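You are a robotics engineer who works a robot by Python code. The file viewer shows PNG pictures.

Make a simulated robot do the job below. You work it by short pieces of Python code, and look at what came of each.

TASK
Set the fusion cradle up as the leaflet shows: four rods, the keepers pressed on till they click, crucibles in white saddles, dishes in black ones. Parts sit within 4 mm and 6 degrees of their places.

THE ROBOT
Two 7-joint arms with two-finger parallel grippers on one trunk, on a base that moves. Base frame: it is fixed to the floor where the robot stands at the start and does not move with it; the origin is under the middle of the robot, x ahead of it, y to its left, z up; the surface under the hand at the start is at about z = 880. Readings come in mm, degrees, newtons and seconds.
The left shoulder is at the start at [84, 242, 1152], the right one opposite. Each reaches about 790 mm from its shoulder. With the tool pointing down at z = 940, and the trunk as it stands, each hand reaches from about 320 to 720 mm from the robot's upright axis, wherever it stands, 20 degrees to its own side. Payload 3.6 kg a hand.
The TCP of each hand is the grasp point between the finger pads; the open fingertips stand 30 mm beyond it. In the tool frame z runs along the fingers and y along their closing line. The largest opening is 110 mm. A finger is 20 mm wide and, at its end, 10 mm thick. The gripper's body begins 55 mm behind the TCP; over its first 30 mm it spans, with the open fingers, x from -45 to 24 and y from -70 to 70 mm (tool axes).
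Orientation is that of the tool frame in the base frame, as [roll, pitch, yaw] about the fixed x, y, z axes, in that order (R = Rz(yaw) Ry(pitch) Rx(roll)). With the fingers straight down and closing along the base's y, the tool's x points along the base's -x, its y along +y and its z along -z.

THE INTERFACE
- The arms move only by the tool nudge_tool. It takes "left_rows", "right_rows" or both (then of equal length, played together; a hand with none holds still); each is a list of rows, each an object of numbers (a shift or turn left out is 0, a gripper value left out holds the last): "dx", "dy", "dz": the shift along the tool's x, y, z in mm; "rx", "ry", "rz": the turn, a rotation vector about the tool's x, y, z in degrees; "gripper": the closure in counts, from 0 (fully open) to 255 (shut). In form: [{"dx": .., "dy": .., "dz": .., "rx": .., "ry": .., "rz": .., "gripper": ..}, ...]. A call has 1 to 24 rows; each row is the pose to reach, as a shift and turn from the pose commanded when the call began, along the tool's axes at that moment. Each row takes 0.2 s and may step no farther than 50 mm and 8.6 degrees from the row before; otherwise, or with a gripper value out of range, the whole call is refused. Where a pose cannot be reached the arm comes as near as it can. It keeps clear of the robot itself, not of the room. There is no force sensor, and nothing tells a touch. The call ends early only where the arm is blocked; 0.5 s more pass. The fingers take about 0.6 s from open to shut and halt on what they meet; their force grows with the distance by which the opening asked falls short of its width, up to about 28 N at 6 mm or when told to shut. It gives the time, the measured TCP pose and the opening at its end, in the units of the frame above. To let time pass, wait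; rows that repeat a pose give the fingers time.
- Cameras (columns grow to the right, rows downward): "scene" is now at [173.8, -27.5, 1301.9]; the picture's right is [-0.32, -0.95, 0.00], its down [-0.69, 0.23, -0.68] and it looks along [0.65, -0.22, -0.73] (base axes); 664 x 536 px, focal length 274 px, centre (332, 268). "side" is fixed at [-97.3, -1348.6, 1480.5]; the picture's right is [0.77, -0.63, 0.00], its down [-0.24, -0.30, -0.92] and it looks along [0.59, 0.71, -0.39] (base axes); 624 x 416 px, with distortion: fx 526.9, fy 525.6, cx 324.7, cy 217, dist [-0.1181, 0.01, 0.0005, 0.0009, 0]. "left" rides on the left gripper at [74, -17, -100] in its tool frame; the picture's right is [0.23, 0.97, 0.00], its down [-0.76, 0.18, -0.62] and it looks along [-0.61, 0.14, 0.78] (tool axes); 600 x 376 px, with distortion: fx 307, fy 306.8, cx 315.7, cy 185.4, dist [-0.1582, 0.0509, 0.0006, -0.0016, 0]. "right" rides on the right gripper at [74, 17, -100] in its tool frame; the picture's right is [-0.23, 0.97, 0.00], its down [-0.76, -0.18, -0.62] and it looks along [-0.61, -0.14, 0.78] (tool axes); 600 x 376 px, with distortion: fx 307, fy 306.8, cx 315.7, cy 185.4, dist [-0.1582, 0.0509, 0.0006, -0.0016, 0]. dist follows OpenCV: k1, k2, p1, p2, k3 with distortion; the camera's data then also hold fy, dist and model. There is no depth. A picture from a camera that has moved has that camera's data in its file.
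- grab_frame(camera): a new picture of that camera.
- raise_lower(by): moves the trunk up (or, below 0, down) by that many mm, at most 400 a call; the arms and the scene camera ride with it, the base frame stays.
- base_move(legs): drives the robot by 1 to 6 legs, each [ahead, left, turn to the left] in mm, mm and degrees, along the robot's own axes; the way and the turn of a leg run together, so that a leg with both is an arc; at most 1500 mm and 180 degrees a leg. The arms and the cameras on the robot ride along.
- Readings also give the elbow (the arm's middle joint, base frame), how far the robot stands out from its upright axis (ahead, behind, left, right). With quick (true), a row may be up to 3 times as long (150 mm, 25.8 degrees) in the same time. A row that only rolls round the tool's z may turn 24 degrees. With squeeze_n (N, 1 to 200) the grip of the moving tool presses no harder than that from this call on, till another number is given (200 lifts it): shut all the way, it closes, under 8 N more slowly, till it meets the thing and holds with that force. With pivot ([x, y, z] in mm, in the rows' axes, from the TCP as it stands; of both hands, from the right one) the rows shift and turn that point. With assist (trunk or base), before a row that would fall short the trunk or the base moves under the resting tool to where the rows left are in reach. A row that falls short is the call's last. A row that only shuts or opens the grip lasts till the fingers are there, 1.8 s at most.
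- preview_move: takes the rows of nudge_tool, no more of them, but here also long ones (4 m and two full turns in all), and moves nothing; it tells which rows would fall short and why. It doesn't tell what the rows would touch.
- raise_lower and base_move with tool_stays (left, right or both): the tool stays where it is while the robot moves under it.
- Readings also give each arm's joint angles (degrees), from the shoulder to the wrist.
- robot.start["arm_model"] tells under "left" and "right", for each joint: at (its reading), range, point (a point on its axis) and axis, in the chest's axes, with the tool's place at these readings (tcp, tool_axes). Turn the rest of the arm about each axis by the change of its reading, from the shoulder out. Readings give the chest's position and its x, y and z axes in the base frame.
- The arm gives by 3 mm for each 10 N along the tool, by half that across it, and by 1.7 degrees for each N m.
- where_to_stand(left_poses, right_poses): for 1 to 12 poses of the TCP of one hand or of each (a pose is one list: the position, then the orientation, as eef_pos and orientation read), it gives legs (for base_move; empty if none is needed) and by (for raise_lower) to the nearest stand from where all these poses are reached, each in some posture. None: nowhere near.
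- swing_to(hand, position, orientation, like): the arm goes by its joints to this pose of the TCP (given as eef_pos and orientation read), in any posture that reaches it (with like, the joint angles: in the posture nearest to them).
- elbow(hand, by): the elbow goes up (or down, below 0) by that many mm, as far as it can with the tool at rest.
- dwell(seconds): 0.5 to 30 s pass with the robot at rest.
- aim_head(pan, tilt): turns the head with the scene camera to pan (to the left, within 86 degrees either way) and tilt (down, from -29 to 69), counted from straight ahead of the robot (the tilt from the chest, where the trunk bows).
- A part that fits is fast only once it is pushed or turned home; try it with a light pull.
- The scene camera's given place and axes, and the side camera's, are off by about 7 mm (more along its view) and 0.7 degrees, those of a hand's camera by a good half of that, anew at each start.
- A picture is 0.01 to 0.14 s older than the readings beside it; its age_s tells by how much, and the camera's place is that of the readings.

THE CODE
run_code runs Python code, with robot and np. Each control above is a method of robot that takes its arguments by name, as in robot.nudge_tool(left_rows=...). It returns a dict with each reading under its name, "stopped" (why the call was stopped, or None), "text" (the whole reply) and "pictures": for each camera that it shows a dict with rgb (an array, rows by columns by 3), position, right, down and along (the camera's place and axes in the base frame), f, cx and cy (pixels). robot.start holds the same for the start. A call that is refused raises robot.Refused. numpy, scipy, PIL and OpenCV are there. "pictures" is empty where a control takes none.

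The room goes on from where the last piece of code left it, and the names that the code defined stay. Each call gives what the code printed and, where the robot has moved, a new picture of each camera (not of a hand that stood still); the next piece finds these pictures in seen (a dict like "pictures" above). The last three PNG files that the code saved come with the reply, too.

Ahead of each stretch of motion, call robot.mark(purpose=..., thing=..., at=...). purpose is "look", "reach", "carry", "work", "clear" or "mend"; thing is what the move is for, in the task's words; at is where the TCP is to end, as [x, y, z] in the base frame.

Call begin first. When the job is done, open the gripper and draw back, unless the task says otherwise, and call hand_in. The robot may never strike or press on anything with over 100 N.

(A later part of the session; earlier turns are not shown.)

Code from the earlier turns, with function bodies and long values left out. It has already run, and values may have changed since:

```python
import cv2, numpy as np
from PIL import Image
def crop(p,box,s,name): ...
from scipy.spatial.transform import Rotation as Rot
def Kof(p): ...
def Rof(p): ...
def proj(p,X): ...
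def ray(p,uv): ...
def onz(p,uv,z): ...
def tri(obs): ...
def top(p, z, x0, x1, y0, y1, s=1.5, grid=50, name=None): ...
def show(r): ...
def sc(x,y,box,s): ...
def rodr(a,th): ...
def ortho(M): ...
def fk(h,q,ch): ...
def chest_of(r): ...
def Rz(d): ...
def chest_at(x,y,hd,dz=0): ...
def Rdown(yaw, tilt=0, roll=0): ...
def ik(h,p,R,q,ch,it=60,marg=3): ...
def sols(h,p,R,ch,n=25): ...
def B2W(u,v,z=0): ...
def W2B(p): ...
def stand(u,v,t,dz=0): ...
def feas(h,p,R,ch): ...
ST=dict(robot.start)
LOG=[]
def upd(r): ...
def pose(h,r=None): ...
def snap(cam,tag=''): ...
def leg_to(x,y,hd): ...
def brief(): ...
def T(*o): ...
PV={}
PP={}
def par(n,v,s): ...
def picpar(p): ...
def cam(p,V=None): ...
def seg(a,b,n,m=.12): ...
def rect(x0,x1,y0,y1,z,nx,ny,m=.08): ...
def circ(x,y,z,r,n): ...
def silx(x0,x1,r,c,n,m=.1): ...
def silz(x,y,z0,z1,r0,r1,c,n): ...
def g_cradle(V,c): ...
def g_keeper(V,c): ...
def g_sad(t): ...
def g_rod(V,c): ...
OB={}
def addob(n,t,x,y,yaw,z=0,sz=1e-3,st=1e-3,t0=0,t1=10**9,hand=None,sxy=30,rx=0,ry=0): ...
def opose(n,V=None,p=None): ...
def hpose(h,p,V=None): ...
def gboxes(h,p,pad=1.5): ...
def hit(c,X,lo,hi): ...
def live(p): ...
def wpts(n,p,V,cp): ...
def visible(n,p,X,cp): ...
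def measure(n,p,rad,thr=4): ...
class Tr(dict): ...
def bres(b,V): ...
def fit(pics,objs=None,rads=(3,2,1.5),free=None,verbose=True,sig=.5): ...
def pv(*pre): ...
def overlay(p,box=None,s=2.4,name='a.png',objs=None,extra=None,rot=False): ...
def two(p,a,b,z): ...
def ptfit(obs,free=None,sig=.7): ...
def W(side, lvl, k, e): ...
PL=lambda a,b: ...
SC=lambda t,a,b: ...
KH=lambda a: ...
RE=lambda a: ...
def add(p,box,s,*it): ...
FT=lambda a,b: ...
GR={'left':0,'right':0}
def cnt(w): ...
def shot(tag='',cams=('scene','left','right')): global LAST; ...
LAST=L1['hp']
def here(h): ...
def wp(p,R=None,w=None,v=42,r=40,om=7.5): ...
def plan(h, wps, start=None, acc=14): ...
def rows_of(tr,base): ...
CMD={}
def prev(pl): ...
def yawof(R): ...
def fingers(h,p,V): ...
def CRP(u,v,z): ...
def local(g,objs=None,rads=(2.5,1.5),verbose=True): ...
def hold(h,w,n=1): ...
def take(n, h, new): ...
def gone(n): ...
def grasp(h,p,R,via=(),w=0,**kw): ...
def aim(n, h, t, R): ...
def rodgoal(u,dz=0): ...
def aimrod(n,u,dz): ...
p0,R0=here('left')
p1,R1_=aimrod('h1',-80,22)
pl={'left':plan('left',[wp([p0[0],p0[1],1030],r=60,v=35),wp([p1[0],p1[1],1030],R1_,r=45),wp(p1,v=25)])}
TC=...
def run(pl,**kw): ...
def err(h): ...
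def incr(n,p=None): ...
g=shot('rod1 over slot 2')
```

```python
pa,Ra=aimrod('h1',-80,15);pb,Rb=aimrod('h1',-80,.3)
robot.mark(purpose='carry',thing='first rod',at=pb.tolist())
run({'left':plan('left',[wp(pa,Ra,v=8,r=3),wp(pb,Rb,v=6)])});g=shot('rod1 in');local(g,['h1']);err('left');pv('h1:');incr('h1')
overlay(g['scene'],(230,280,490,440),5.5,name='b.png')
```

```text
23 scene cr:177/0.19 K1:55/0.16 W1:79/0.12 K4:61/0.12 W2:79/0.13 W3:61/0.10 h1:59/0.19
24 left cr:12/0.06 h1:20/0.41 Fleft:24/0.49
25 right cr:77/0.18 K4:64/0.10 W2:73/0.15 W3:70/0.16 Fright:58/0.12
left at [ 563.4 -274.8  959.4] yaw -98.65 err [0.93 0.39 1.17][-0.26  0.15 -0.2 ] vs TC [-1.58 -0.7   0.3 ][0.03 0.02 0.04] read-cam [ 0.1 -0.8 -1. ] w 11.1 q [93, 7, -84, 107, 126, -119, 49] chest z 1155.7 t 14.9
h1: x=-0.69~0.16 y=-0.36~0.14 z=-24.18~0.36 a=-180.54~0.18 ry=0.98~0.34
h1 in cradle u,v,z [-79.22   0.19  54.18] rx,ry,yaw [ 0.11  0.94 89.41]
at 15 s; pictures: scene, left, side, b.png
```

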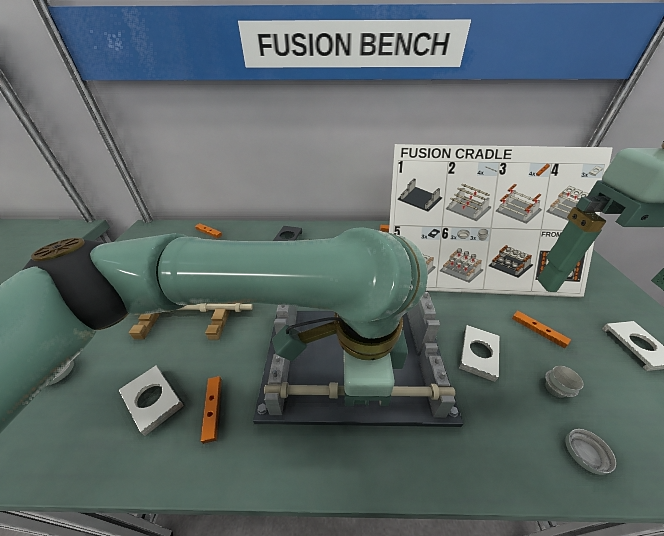

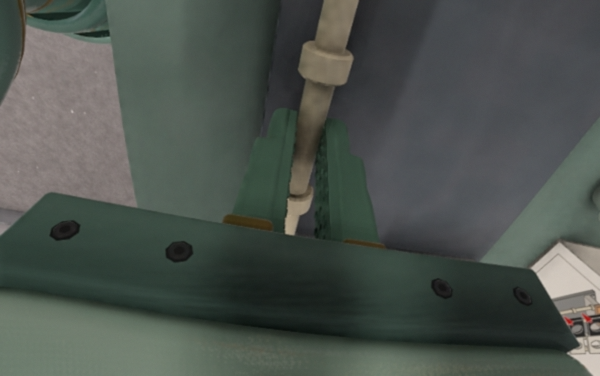

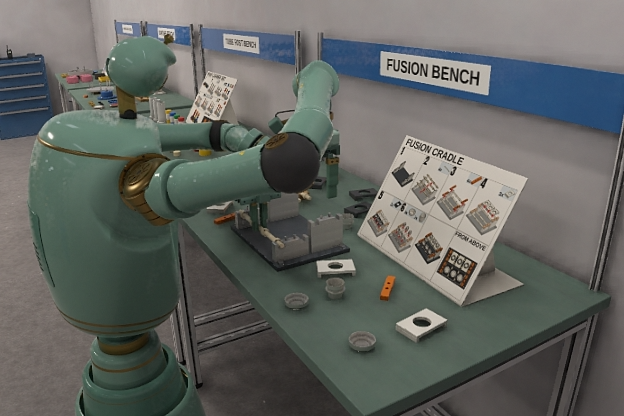

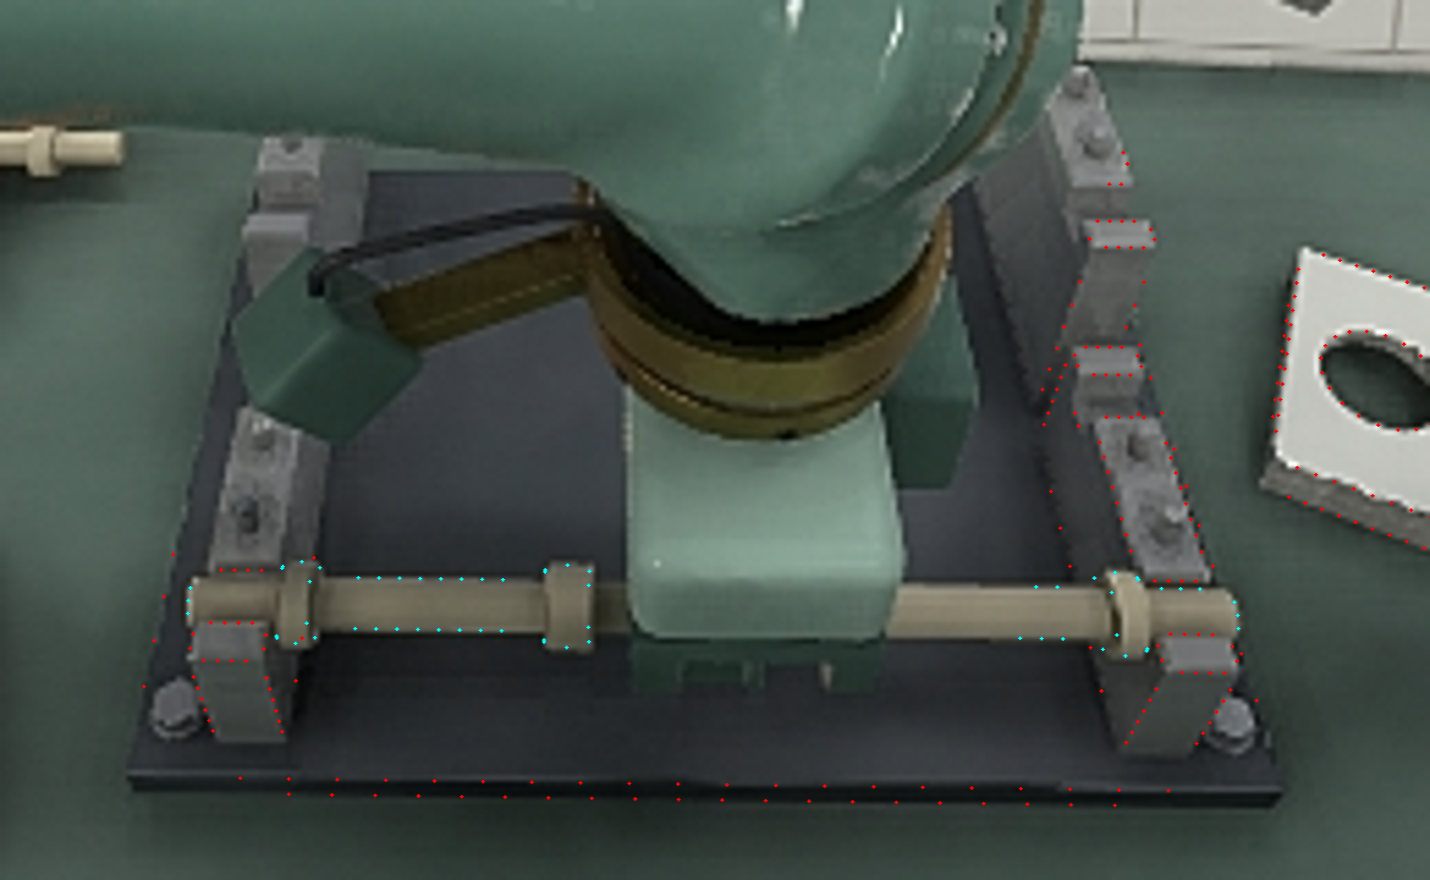

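```python
OFF={'left':np.array([-1.,-1.,-.2]),'right':np.array([0.,.8,0.])}
def far(h): return TC[h][0]+OFF[h],TC[h][1]
def drop(hn,new,t,R):
    gone(hn);e=Rot.from_matrix(R).as_euler('xyz',degrees=True);addob(new,OB[hn]['t'],t[0],t[1],e[2],z=t[2]-PV['zt'],sz=1.5,st=1.5,t0=len(LOG),sxy=3)
def two_cams(g,h): return {k:g[k] for k in('scene',h)}
def next_rod(n,hn):
    t,R=opose(n);tgt=t+[0,0,23];Rg=Rdown(PV[n+':a']-180);b=far('left');p0=b[0]
    robot.mark(purpose='clear',thing='rod',at=[p0[0],p0[1],1035])
    run({'left':([(b[0],b[1],cnt(27))],b)})
    robot.mark(purpose='reach',thing='rod',at=tgt.tolist())
    tr,b=plan('left',[wp([p0[0],p0[1],1040],r=45),wp([tgt[0],tgt[1],1030],Rg,r=60),wp(tgt,v=26)],start=far('left'))
    run({'left':(tr+[(tr[-1][0],tr[-1][1],255)],b)});gone(n)
    g=shot(n+' gripped');take(n,'left',hn);PV[hn+':y']=0;PP[hn+':y']=(0,.5);return g
drop('h1','R1',*rodgoal(-80))
g=next_rod('rod2','h2');local(two_cams(g,'left'),['h2','R1']);err('left');pv('h2:');incr('R1')
overlay(g['scene'],(90,240,490,440),3.7,name='b.png')
```

```text
26 scene cr:359/0.17 rod3:56/0.12 rod4:53/0.14 K1:59/0.15 W1:79/0.12 K4:61/0.11 W2:79/0.11 W3:59/0.09 B1:49/0.09 B2:79/0.11 B3:79/0.12 K2:63/0.12 R1:97/0.16 h2:89/0.24
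27 left rod3:30/0.19 rod4:43/0.21 K1:5/0.59 W1:14/0.05 B1:16/0.26 h2:19/0.22 Fleft:27/0.50
left at [793.3  22.7 923. ] yaw -98.15 err [-0.08 -1.5   0.19][ 0.19 -0.15  0.05] vs TC [-1.08 -2.5  -0.01][ 0.19 -0.15  0.05] read-cam [ 0.4  0.3 -0.8] w 11.2 q [75, 42, -58, 85, 116, -128, -9] chest z 1155.0 t 20.5
h2: x=-1.60~0.10 y=0.13~0.13 z=-23.45~0.24 a=179.98~0.16 ry=0.19~0.21
R1 in cradle u,v,z [-79.56  -0.68  54.17] rx,ry,yaw [ 0.   -0.36 90.19]
at 21 s; pictures: scene, left, side, b.png
```

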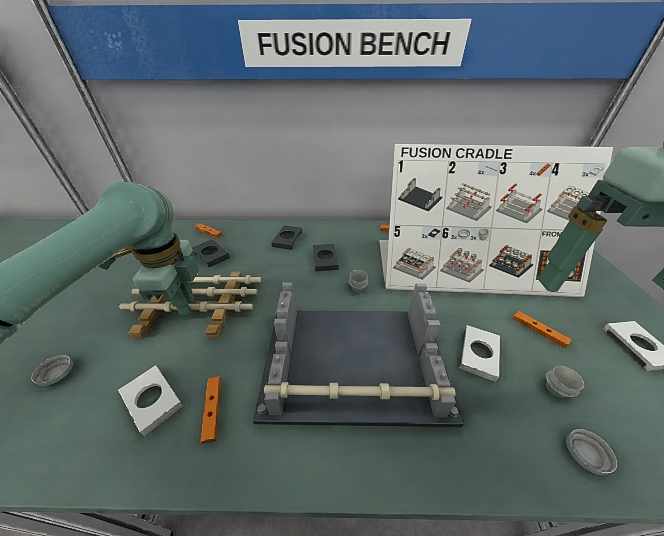

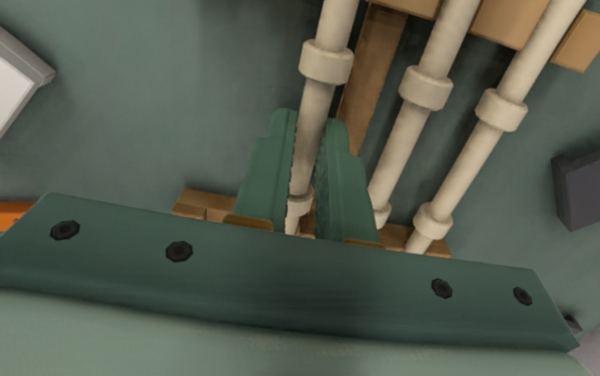

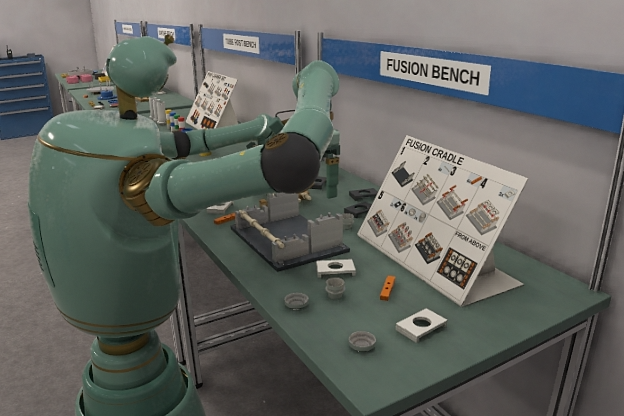

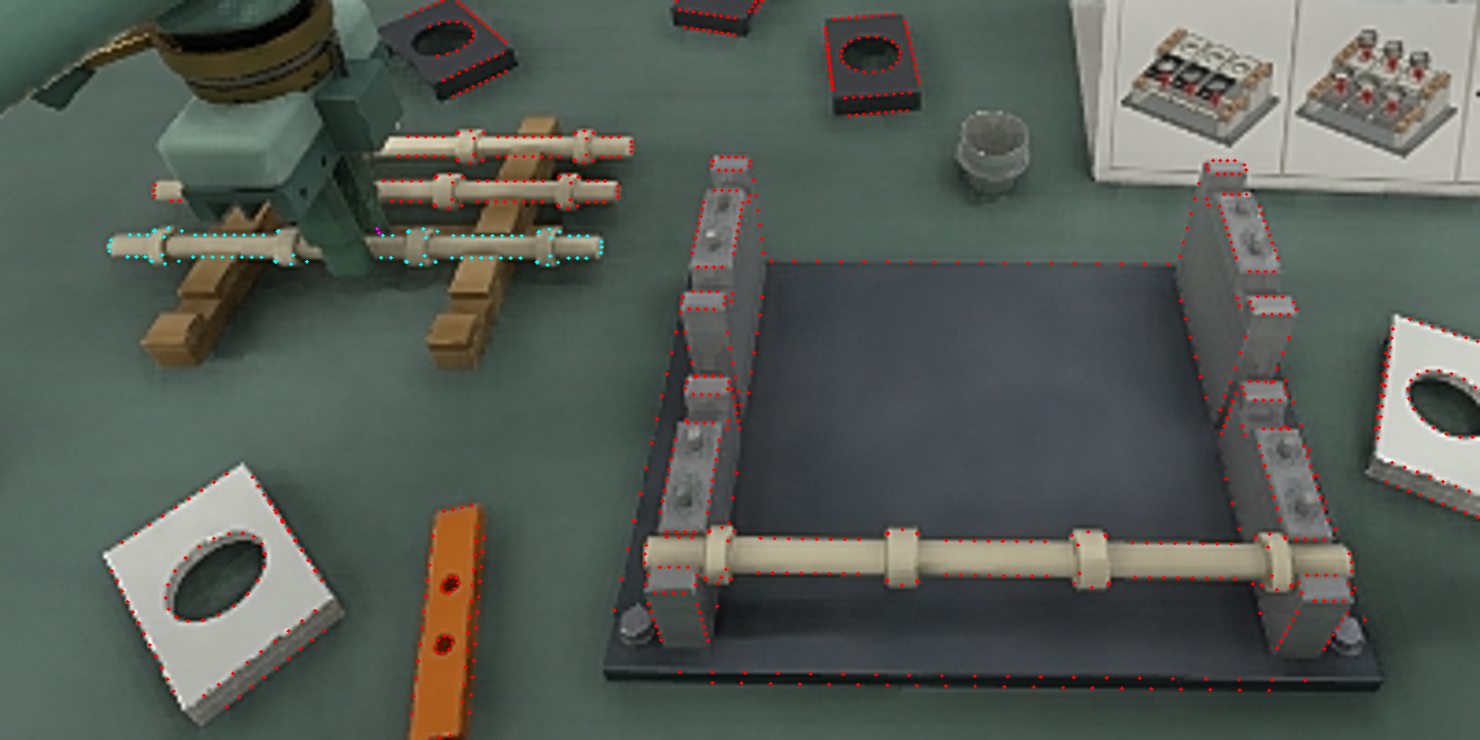

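```python
OFF['left']=np.array([-1.4,-1.5,-.2])
def rod_over(hn,u):
    p0,R0=here('left');p1,R1_=aimrod(hn,u,22);zc=max(1032,p1[2]+18)
    robot.mark(purpose='carry',thing='rod',at=p1.tolist())
    run({'left':plan('left',[wp([p0[0],p0[1],zc],r=55,v=35),wp([p1[0],p1[1],zc],R1_,r=40),wp(p1,v=25)],start=far('left'))})
    g=shot(hn+' over slot');local(two_cams(g,'left'),[hn]);err('left');pv(hn+':');return incr(hn)
def rod_in(hn,u):
    tp,tR=here('left');pb,Rb=aimrod(hn,u,.3);pa=pb+[0,0,14]
    robot.mark(purpose='carry',thing='rod',at=pb.tolist())
    b=(.7*tp+.3*far('left')[0],tR)
    run({'left':plan('left',[wp(pa,Rb,v=8,r=3),wp(pb,Rb,v=6)],start=b)});g=shot(hn+' in');local(two_cams(g,'left'),[hn]);err('left');pv(hn+':');return incr(hn)
l,e=rod_over('h2',-20)
if abs(l[0]+20)<4 and abs(l[1])<4 and abs(e[1])<1.2 and abs(abs(e[2])-90)<1: rod_in('h2',-20)
overlay(LAST['scene'],(230,260,490,440),5.5,name='b.png')
```

```text
29 scene cr:243/0.21 rod3:20/0.82 K1:56/0.14 W1:79/0.12 K4:61/0.12 W2:79/0.15 W3:59/0.10 R1:97/0.16 h2:82/0.14
30 left cr:6/0.24 R1:24/0.34 h2:18/0.31 Fleft:20/0.43
left at [ 622.  -284.5  979.9] yaw -98.59 err [0.77 0.23 0.45][ 0.08  0.05 -0.02] vs TC [-0.63 -1.27  0.25][ 0.08  0.05 -0.02] read-cam [ 0.1 -0.2 -1.6] w 11.2 q [95, 6, -81, 95, 128, -123, 40] chest z 1154.0 t 24.0
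h2: x=-1.43~0.15 y=-0.13~0.14 z=-23.40~0.33 a=179.84~0.18 ry=0.59~0.25
h2 in cradle u,v,z [-19.55   0.21  75.5 ] rx,ry,yaw [6.000e-02 3.300e-01 8.984e+01]
32 scene cr:265/0.21 K1:60/0.14 W1:79/0.11 K4:61/0.12 W2:79/0.12 W3:60/0.11 R1:97/0.16 h2:76/0.16
33 left cr:5/1.03 R1:35/0.27 h2:20/0.28 Fleft:18/0.58
left at [ 620.4 -285.4  958.9] yaw -98.45 err [-1.09 -0.61  1.18][-0.3   0.1  -0.02] vs TC [-1.96 -1.92  1.29][-0.22  0.15 -0.04] read-cam [ 1.  -0.1 -1.7] w 11.2 q [91, 6, -81, 95, 124, -123, 40] chest z 1155.2 t 25.1
h2: x=-1.73~0.13 y=-0.12~0.13 z=-22.91~0.33 a=179.91~0.18 ry=0.24~0.27
h2 in cradle u,v,z [-21.    -0.59  54.97] rx,ry,yaw [ 6.000e-02 -4.000e-02  9.006e+01]
at 25 s; pictures: scene, left, side, b.png
```

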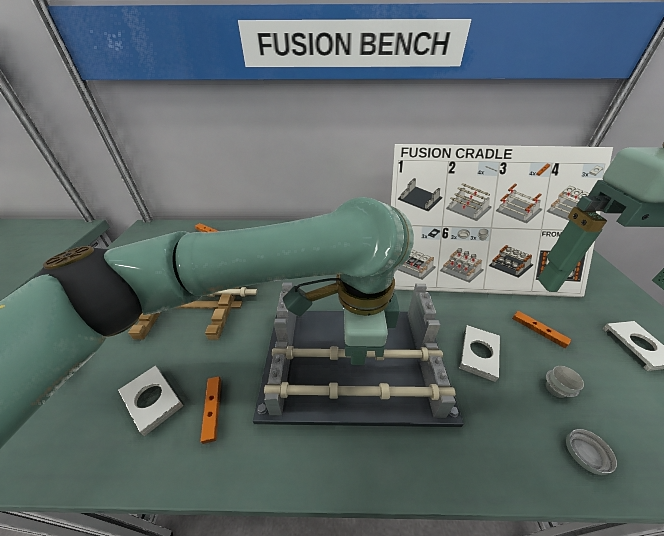

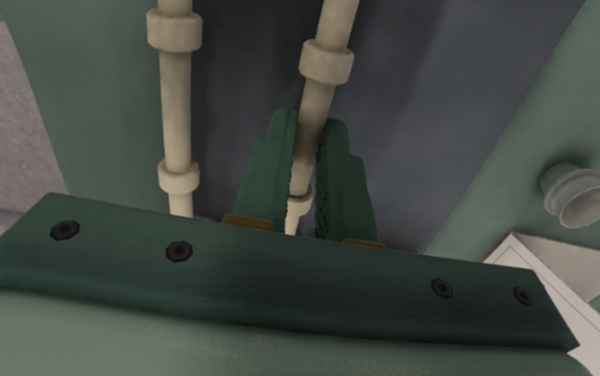

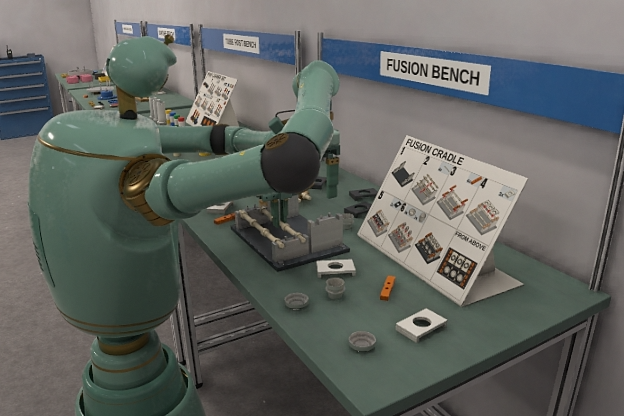

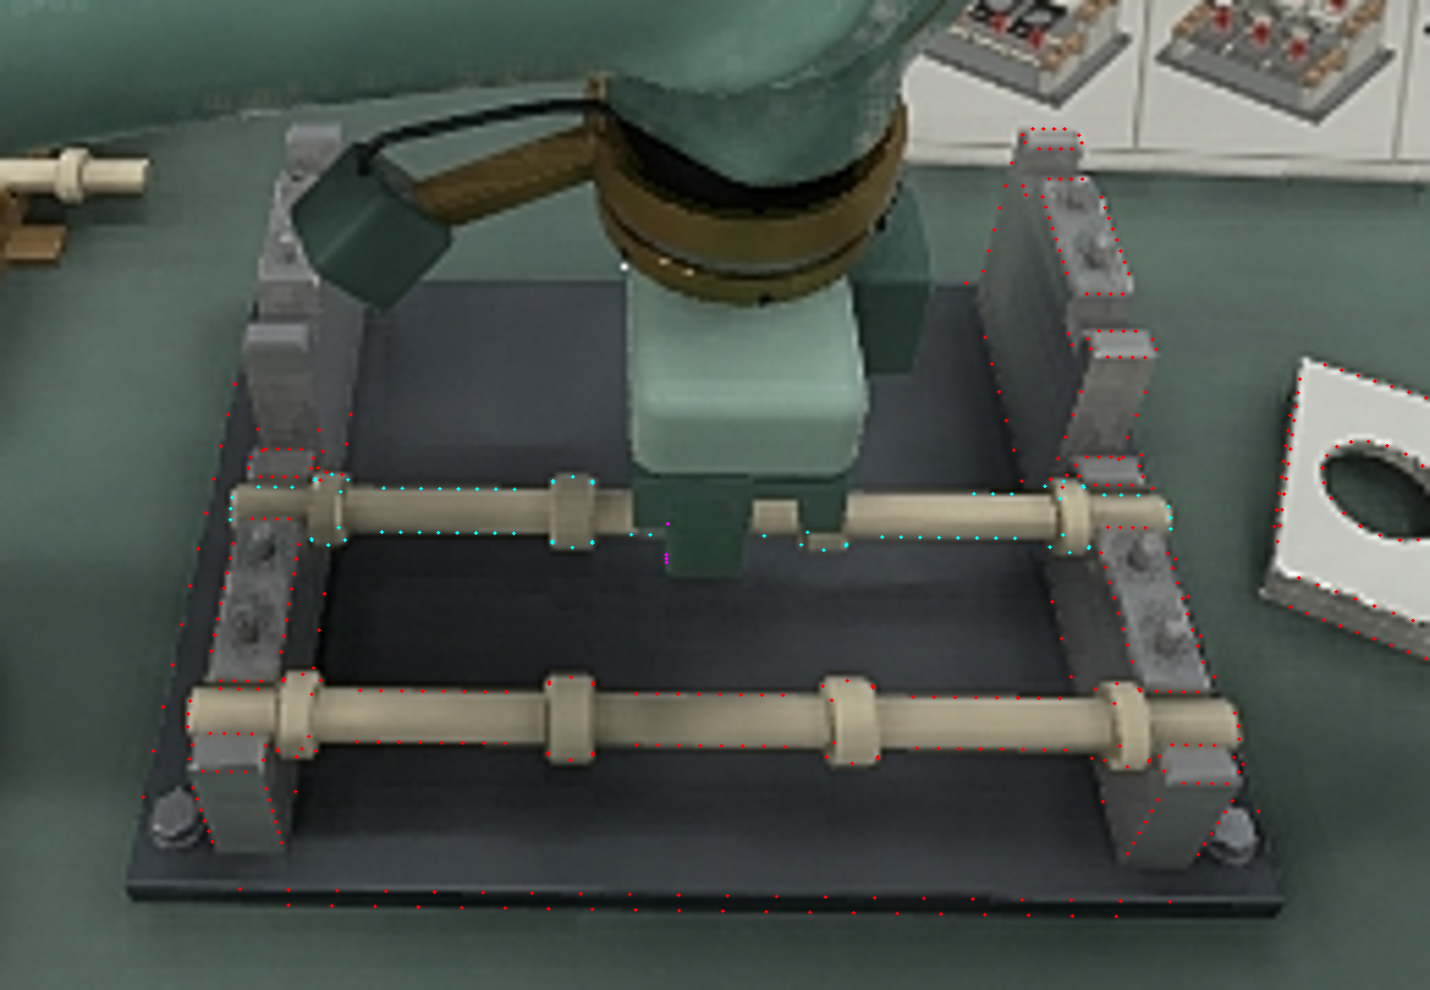

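```python
drop('h2','R2',*rodgoal(-20))
g=next_rod('rod3','h3');local(two_cams(g,'left'),['h3','R1','R2']);err('left');pv('h3:');incr('R1');incr('R2')
overlay(g['scene'],(90,240,490,440),3.7,name='a.png')
assert 10<ST['left_width']<12.5
l,e=rod_over('h3',20)
if abs(l[0]-20)<4 and abs(l[1])<4 and abs(e[1])<1.2 and abs(abs(e[2])-90)<1: rod_in('h3',20)
overlay(LAST['scene'],(230,260,490,440),5.5,name='b.png')
```

```text
35 scene cr:336/0.19 rod4:51/1.01 K1:58/0.17 W1:79/0.12 K4:61/0.12 W2:79/0.09 W3:59/0.11 B1:38/0.14 B2:79/0.11 B3:78/0.15 K2:48/0.12 R1:97/0.15 R2:100/0.17 h3:93/0.23
36 left rod4:7/0.51 K1:6/0.74 B1:27/0.17 h3:18/0.23 Fleft:26/0.47
left at [836.2  18.4 924. ] yaw -98.09 err [1.01 0.15 1.1 ][0.05 0.06 0.12] vs TC [-0.39 -1.35  0.9 ][0.05 0.06 0.12] read-cam [ 0.1 -0.2 -0.5] w 11.4 q [78, 34, -55, 70, 111, -129, -17] chest z 1155.2 t 30.1
h3: x=0.49~0.12 y=-0.01~0.14 z=-24.05~0.28 a=179.87~0.17 ry=0.06~0.21
R1 in cradle u,v,z [-79.57  -0.64  54.21] rx,ry,yaw [-0.   -0.39 90.19]
R2 in cradle u,v,z [-20.38  -0.64  53.81] rx,ry,yaw [ 0.000e+00 -8.000e-02  9.002e+01]
38 scene cr:298/0.23 rod4:53/0.96 K1:54/0.12 W1:79/0.12 K4:61/0.10 W2:79/0.13 W3:59/0.11 R1:97/0.17 R2:100/0.16 h3:93/0.10
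39 left cr:3/0.66 B3:13/0.20 R1:52/0.48 R2:39/0.27 h3:18/0.42 Fleft:27/0.32
left at [ 661.8 -288.7 1015.2] yaw -98.16 err [ 0.56 -0.14  0.19][-0.04 -0.09  0.3 ] vs TC [-0.84 -1.64 -0.01][-0.04 -0.09  0.3 ] read-cam [ 0.9 -0.7 -0.3] w 11.4 q [98, 4, -77, 85, 132, -128, 35] chest z 1155.2 t 33.5
h3: x=0.56~0.13 y=-0.15~0.14 z=-24.09~0.30 a=179.94~0.17 ry=0.25~0.21
h3 in cradle u,v,z [ 20.47  -0.14 110.15] rx,ry,yaw [-0.1   0.22 90.37]
41 scene cr:313/0.21 rod4:21/1.05 K1:54/0.11 W1:79/0.11 K4:61/0.15 W2:79/0.14 W3:60/0.11 R1:97/0.17 R2:100/0.18 h3:87/0.17
42 left cr:4/0.81 R1:32/0.41 R2:34/0.26 h3:18/0.25 Fleft:19/0.17
left at [ 660.6 -288.5  993.9] yaw -98.68 err [-0.77  0.1   0.48][-0.06  0.03 -0.15] vs TC [-1.74 -1.52  0.41][-0.1  -0.06  0.16] read-cam [ 0.8  0.8 -0.8] w 11.4 q [95, 4, -78, 85, 129, -127, 34] chest z 1155.3 t 34.7
h3: x=0.47~0.14 y=-0.14~0.14 z=-23.54~0.34 a=179.78~0.18 ry=0.37~0.23
h3 in cradle u,v,z [1.923e+01 5.000e-02 8.932e+01] rx,ry,yaw [2.000e-02 1.800e-01 8.969e+01]
at 35 s; pictures: scene, left, side, a.png, b.png
```

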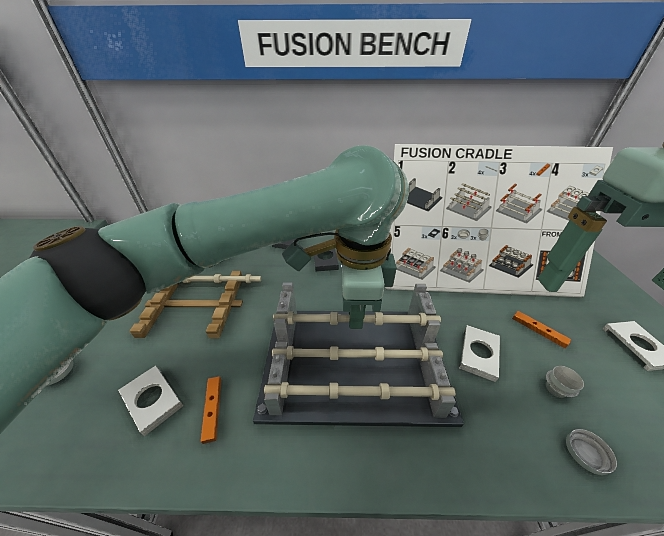

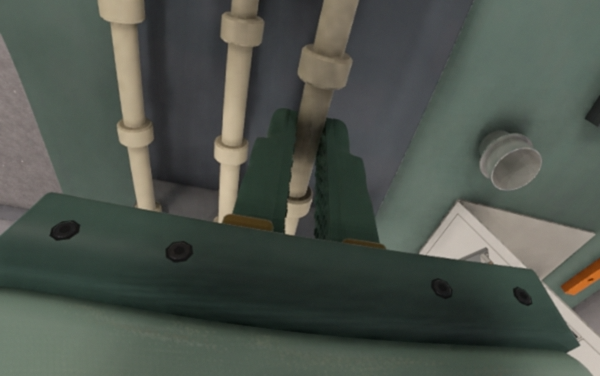

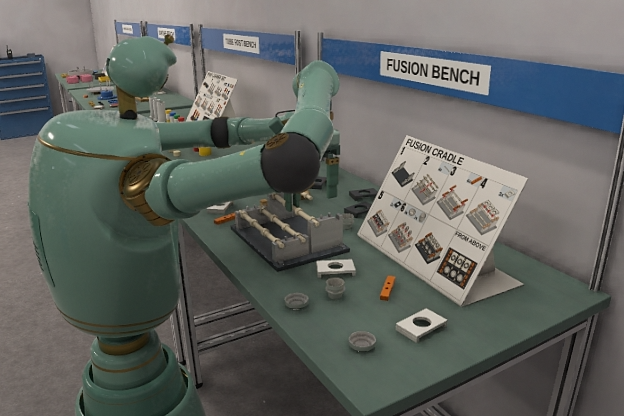

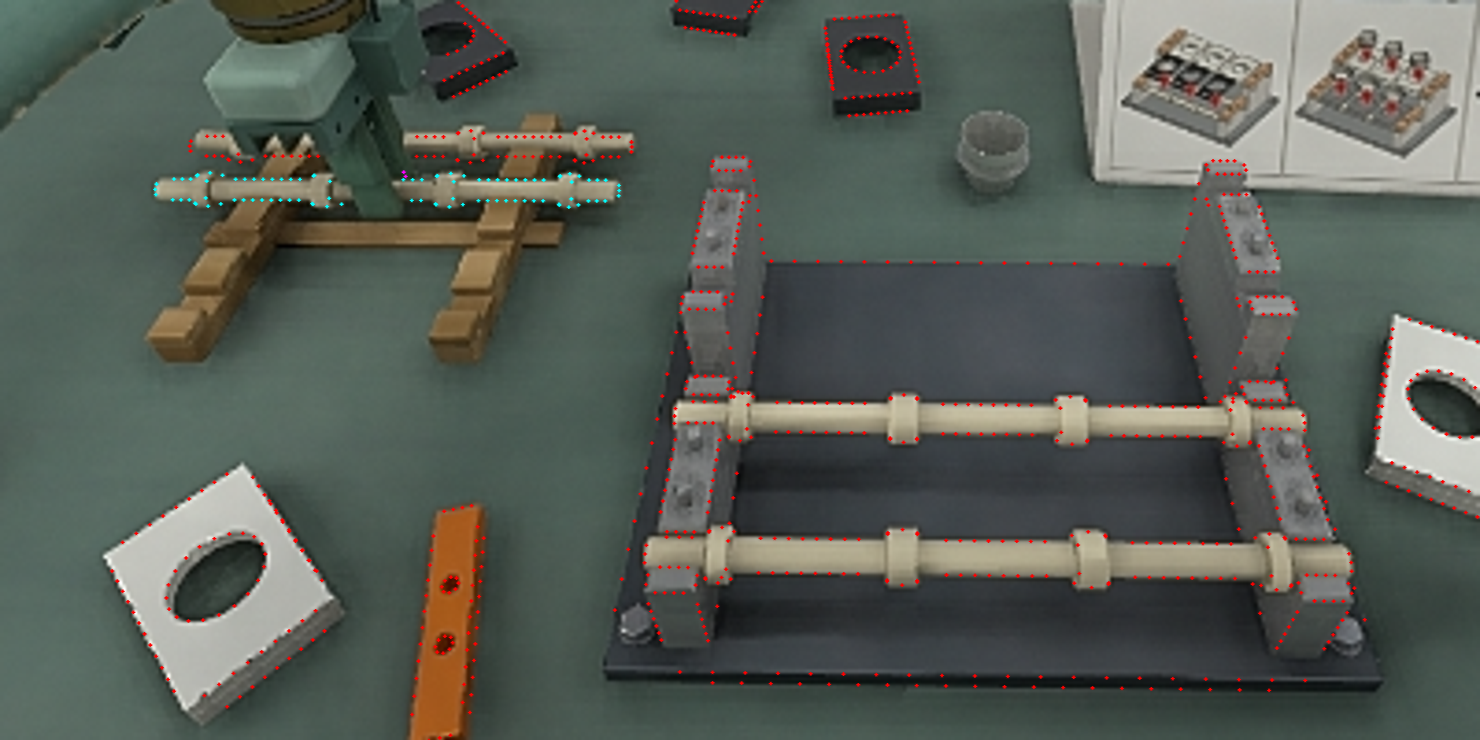

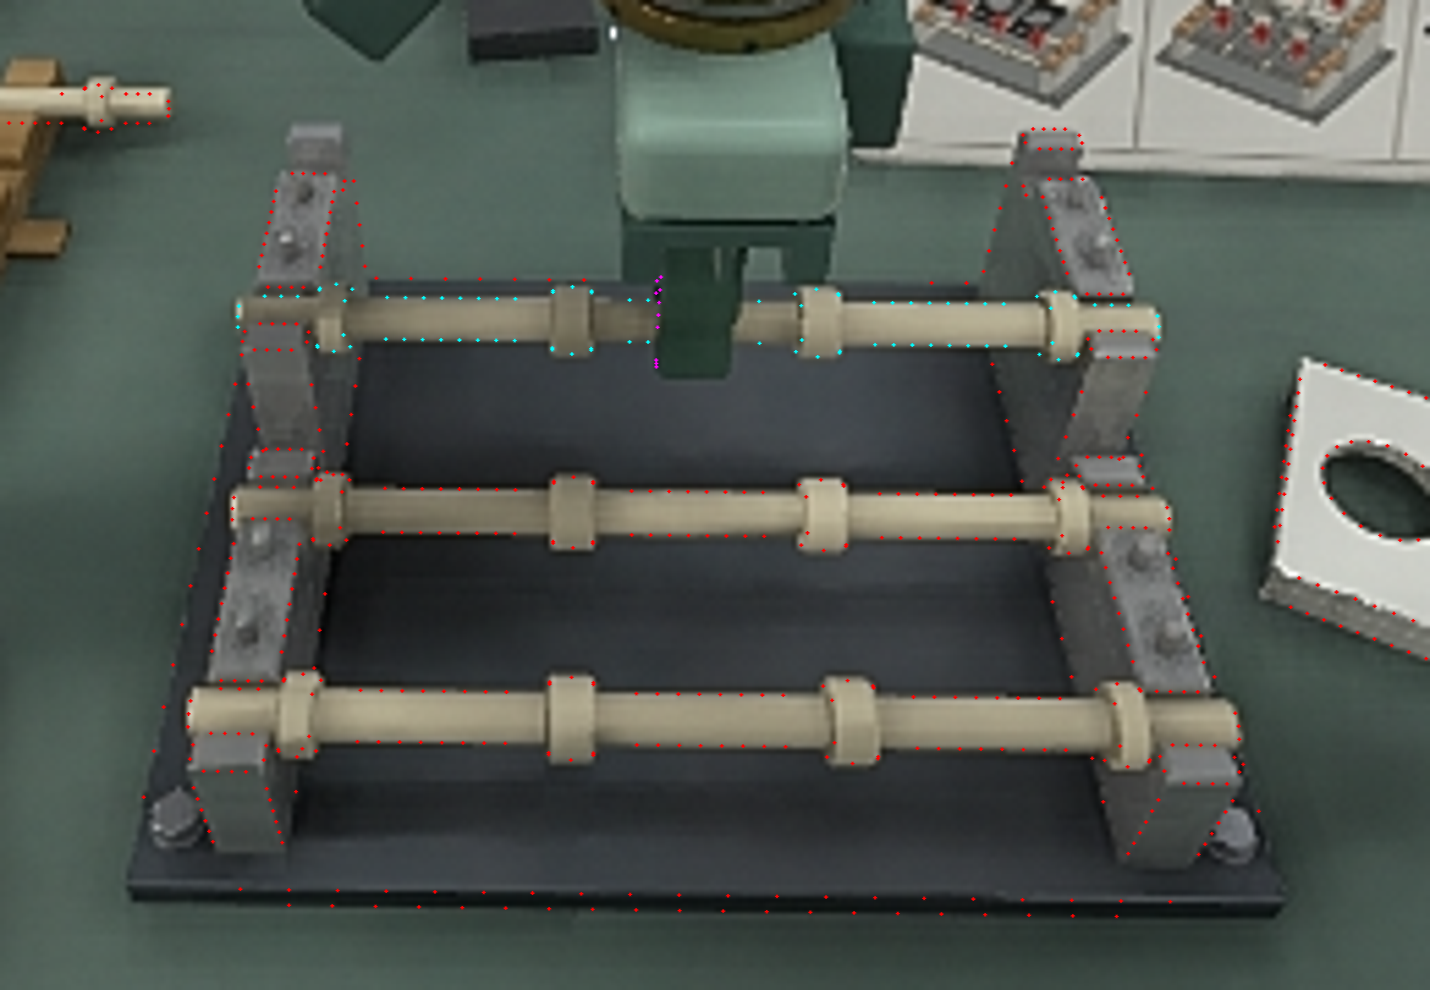

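```python
OB['rod4']['t1']=34
addob('rod4b','rd',PV['rod4:x']+3,PV['rod4:y']-1,PV['rod4:a'],z=PV['rod4:z'],t0=35)
fit([LOG[i] for i in(35,36,38,41)],objs=['rod4b'],rads=(3,2,1.5),free=lambda k:k.startswith('rod4b:'));pv('rod4:','rod4b:')
overlay(LOG[39],(380,100,600,376),4,name='a.png')
drop('h3','R3',*rodgoal(20))
g=next_rod('rod4b','h4');local(two_cams(g,'left'),['h4','R3']);err('left');pv('h4:');incr('R3')
assert 10<ST['left_width']<12.5
l,e=rod_over('h4',80)
Image.fromarray(LAST['left']['rgb']).resize((1500,940),Image.BICUBIC).save('c.png')
if abs(l[0]-80)<4 and abs(l[1])<4 and abs(e[1])<1.2 and abs(abs(e[2])-90)<1: rod_in('h4',80)
overlay(LAST['scene'],(230,240,490,440),5.5,name='b.png')
```

```text
35 scene rod4b:60/0.22
36 left rod4b:32/0.19
38 scene rod4b:54/0.26
41 scene rod4b:26/0.25
rod4: x=872.50~0.36 y=13.01~0.35 z=18.96~0.16 a=81.75~0.09 ry=0.08~0.09
rod4b: x=876.61~0.06 y=12.13~0.09 a=81.73~0.08
44 scene cr:330/0.19 K1:56/0.21 W1:79/0.11 K4:61/0.16 W2:79/0.10 W3:58/0.11 B1:35/0.13 B2:79/0.13 B3:75/0.16 R1:96/0.14 R2:100/0.19 R3:99/0.17 h4:90/0.17
45 left B1:38/0.33 h4:13/0.34 Fleft:26/0.43
left at [877.6  13.2 923.9] yaw -98.25 err [1.   1.06 0.92][-0.1  -0.03  0.02] vs TC [-0.4  -0.44  0.72][-0.1  -0.03  0.02] read-cam [-0.2 -0.9 -0.2] w 11.3 q [82, 26, -54, 52, 104, -125, -28] chest z 1153.4 t 39.3
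h4: x=1.43~0.20 y=0.01~0.15 z=-23.79~0.29 a=179.97~0.19 ry=-0.03~0.21
R3 in cradle u,v,z [19.37 -0.25 88.81] rx,ry,yaw [ 0.    0.18 89.73]
47 scene cr:321/0.18 K1:53/0.15 W1:79/0.12 K4:61/0.12 W2:79/0.09 W3:59/0.09 B2:11/0.14 B3:66/0.14 R1:97/0.18 R2:100/0.17 R3:100/0.16 h4:93/0.21
48 left cr:9/0.85 B3:32/0.20 R1:38/0.50 R2:51/0.21 R3:44/0.33 h4:18/0.27 Fleft:26/0.27
left at [ 720.7 -296.6 1015.7] yaw -98.58 err [-0.02 -0.    0.92][ 0.26 -0.07 -0.01] vs TC [-1.42 -1.5   0.72][ 0.26 -0.07 -0.01] read-cam [ 0.8  1.  -1.3] w 11.3 q [96, -1, -72, 67, 128, -132, 24] chest z 1154.2 t 42.6
h4: x=0.60~0.11 y=-0.10~0.15 z=-24.00~0.27 a=179.72~0.20 ry=0.20~0.21
h4 in cradle u,v,z [ 79.89   0.94 110.7 ] rx,ry,yaw [-3.000e-02 -3.000e-02  8.974e+01]
50 scene cr:329/0.19 K1:55/0.14 W1:79/0.10 K4:61/0.07 W2:79/0.10 W3:59/0.07 B3:29/0.15 R1:97/0.17 R2:100/0.18 R3:100/0.13 h4:90/0.39
51 left cr:5/0.29 B3:23/0.20 R1:13/0.37 R2:22/0.31 R3:12/0.42 h4:18/0.17 Fleft:24/0.28
left at [ 722.2 -297.3  993.2] yaw -98.53 err [ 1.5   0.24 -0.14][-0.08  0.06 -0.21] vs TC [ 0.12 -1.16  0.3 ][ 0.18 -0.01 -0.23] read-cam [ 0.4 -0.4 -0.1] w 11.3 q [94, -1, -72, 67, 124, -130, 22] chest z 1153.7 t 43.8
h4: x=0.49~0.12 y=-0.15~0.15 z=-23.35~0.27 a=179.64~0.22 ry=0.85~0.26
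h4 in cradle u,v,z [81.38  0.54 88.82] rx,ry,yaw [5.000e-02 7.400e-01 8.971e+01]
at 44 s; pictures: scene, left, side, a.png, c.png, b.png
```

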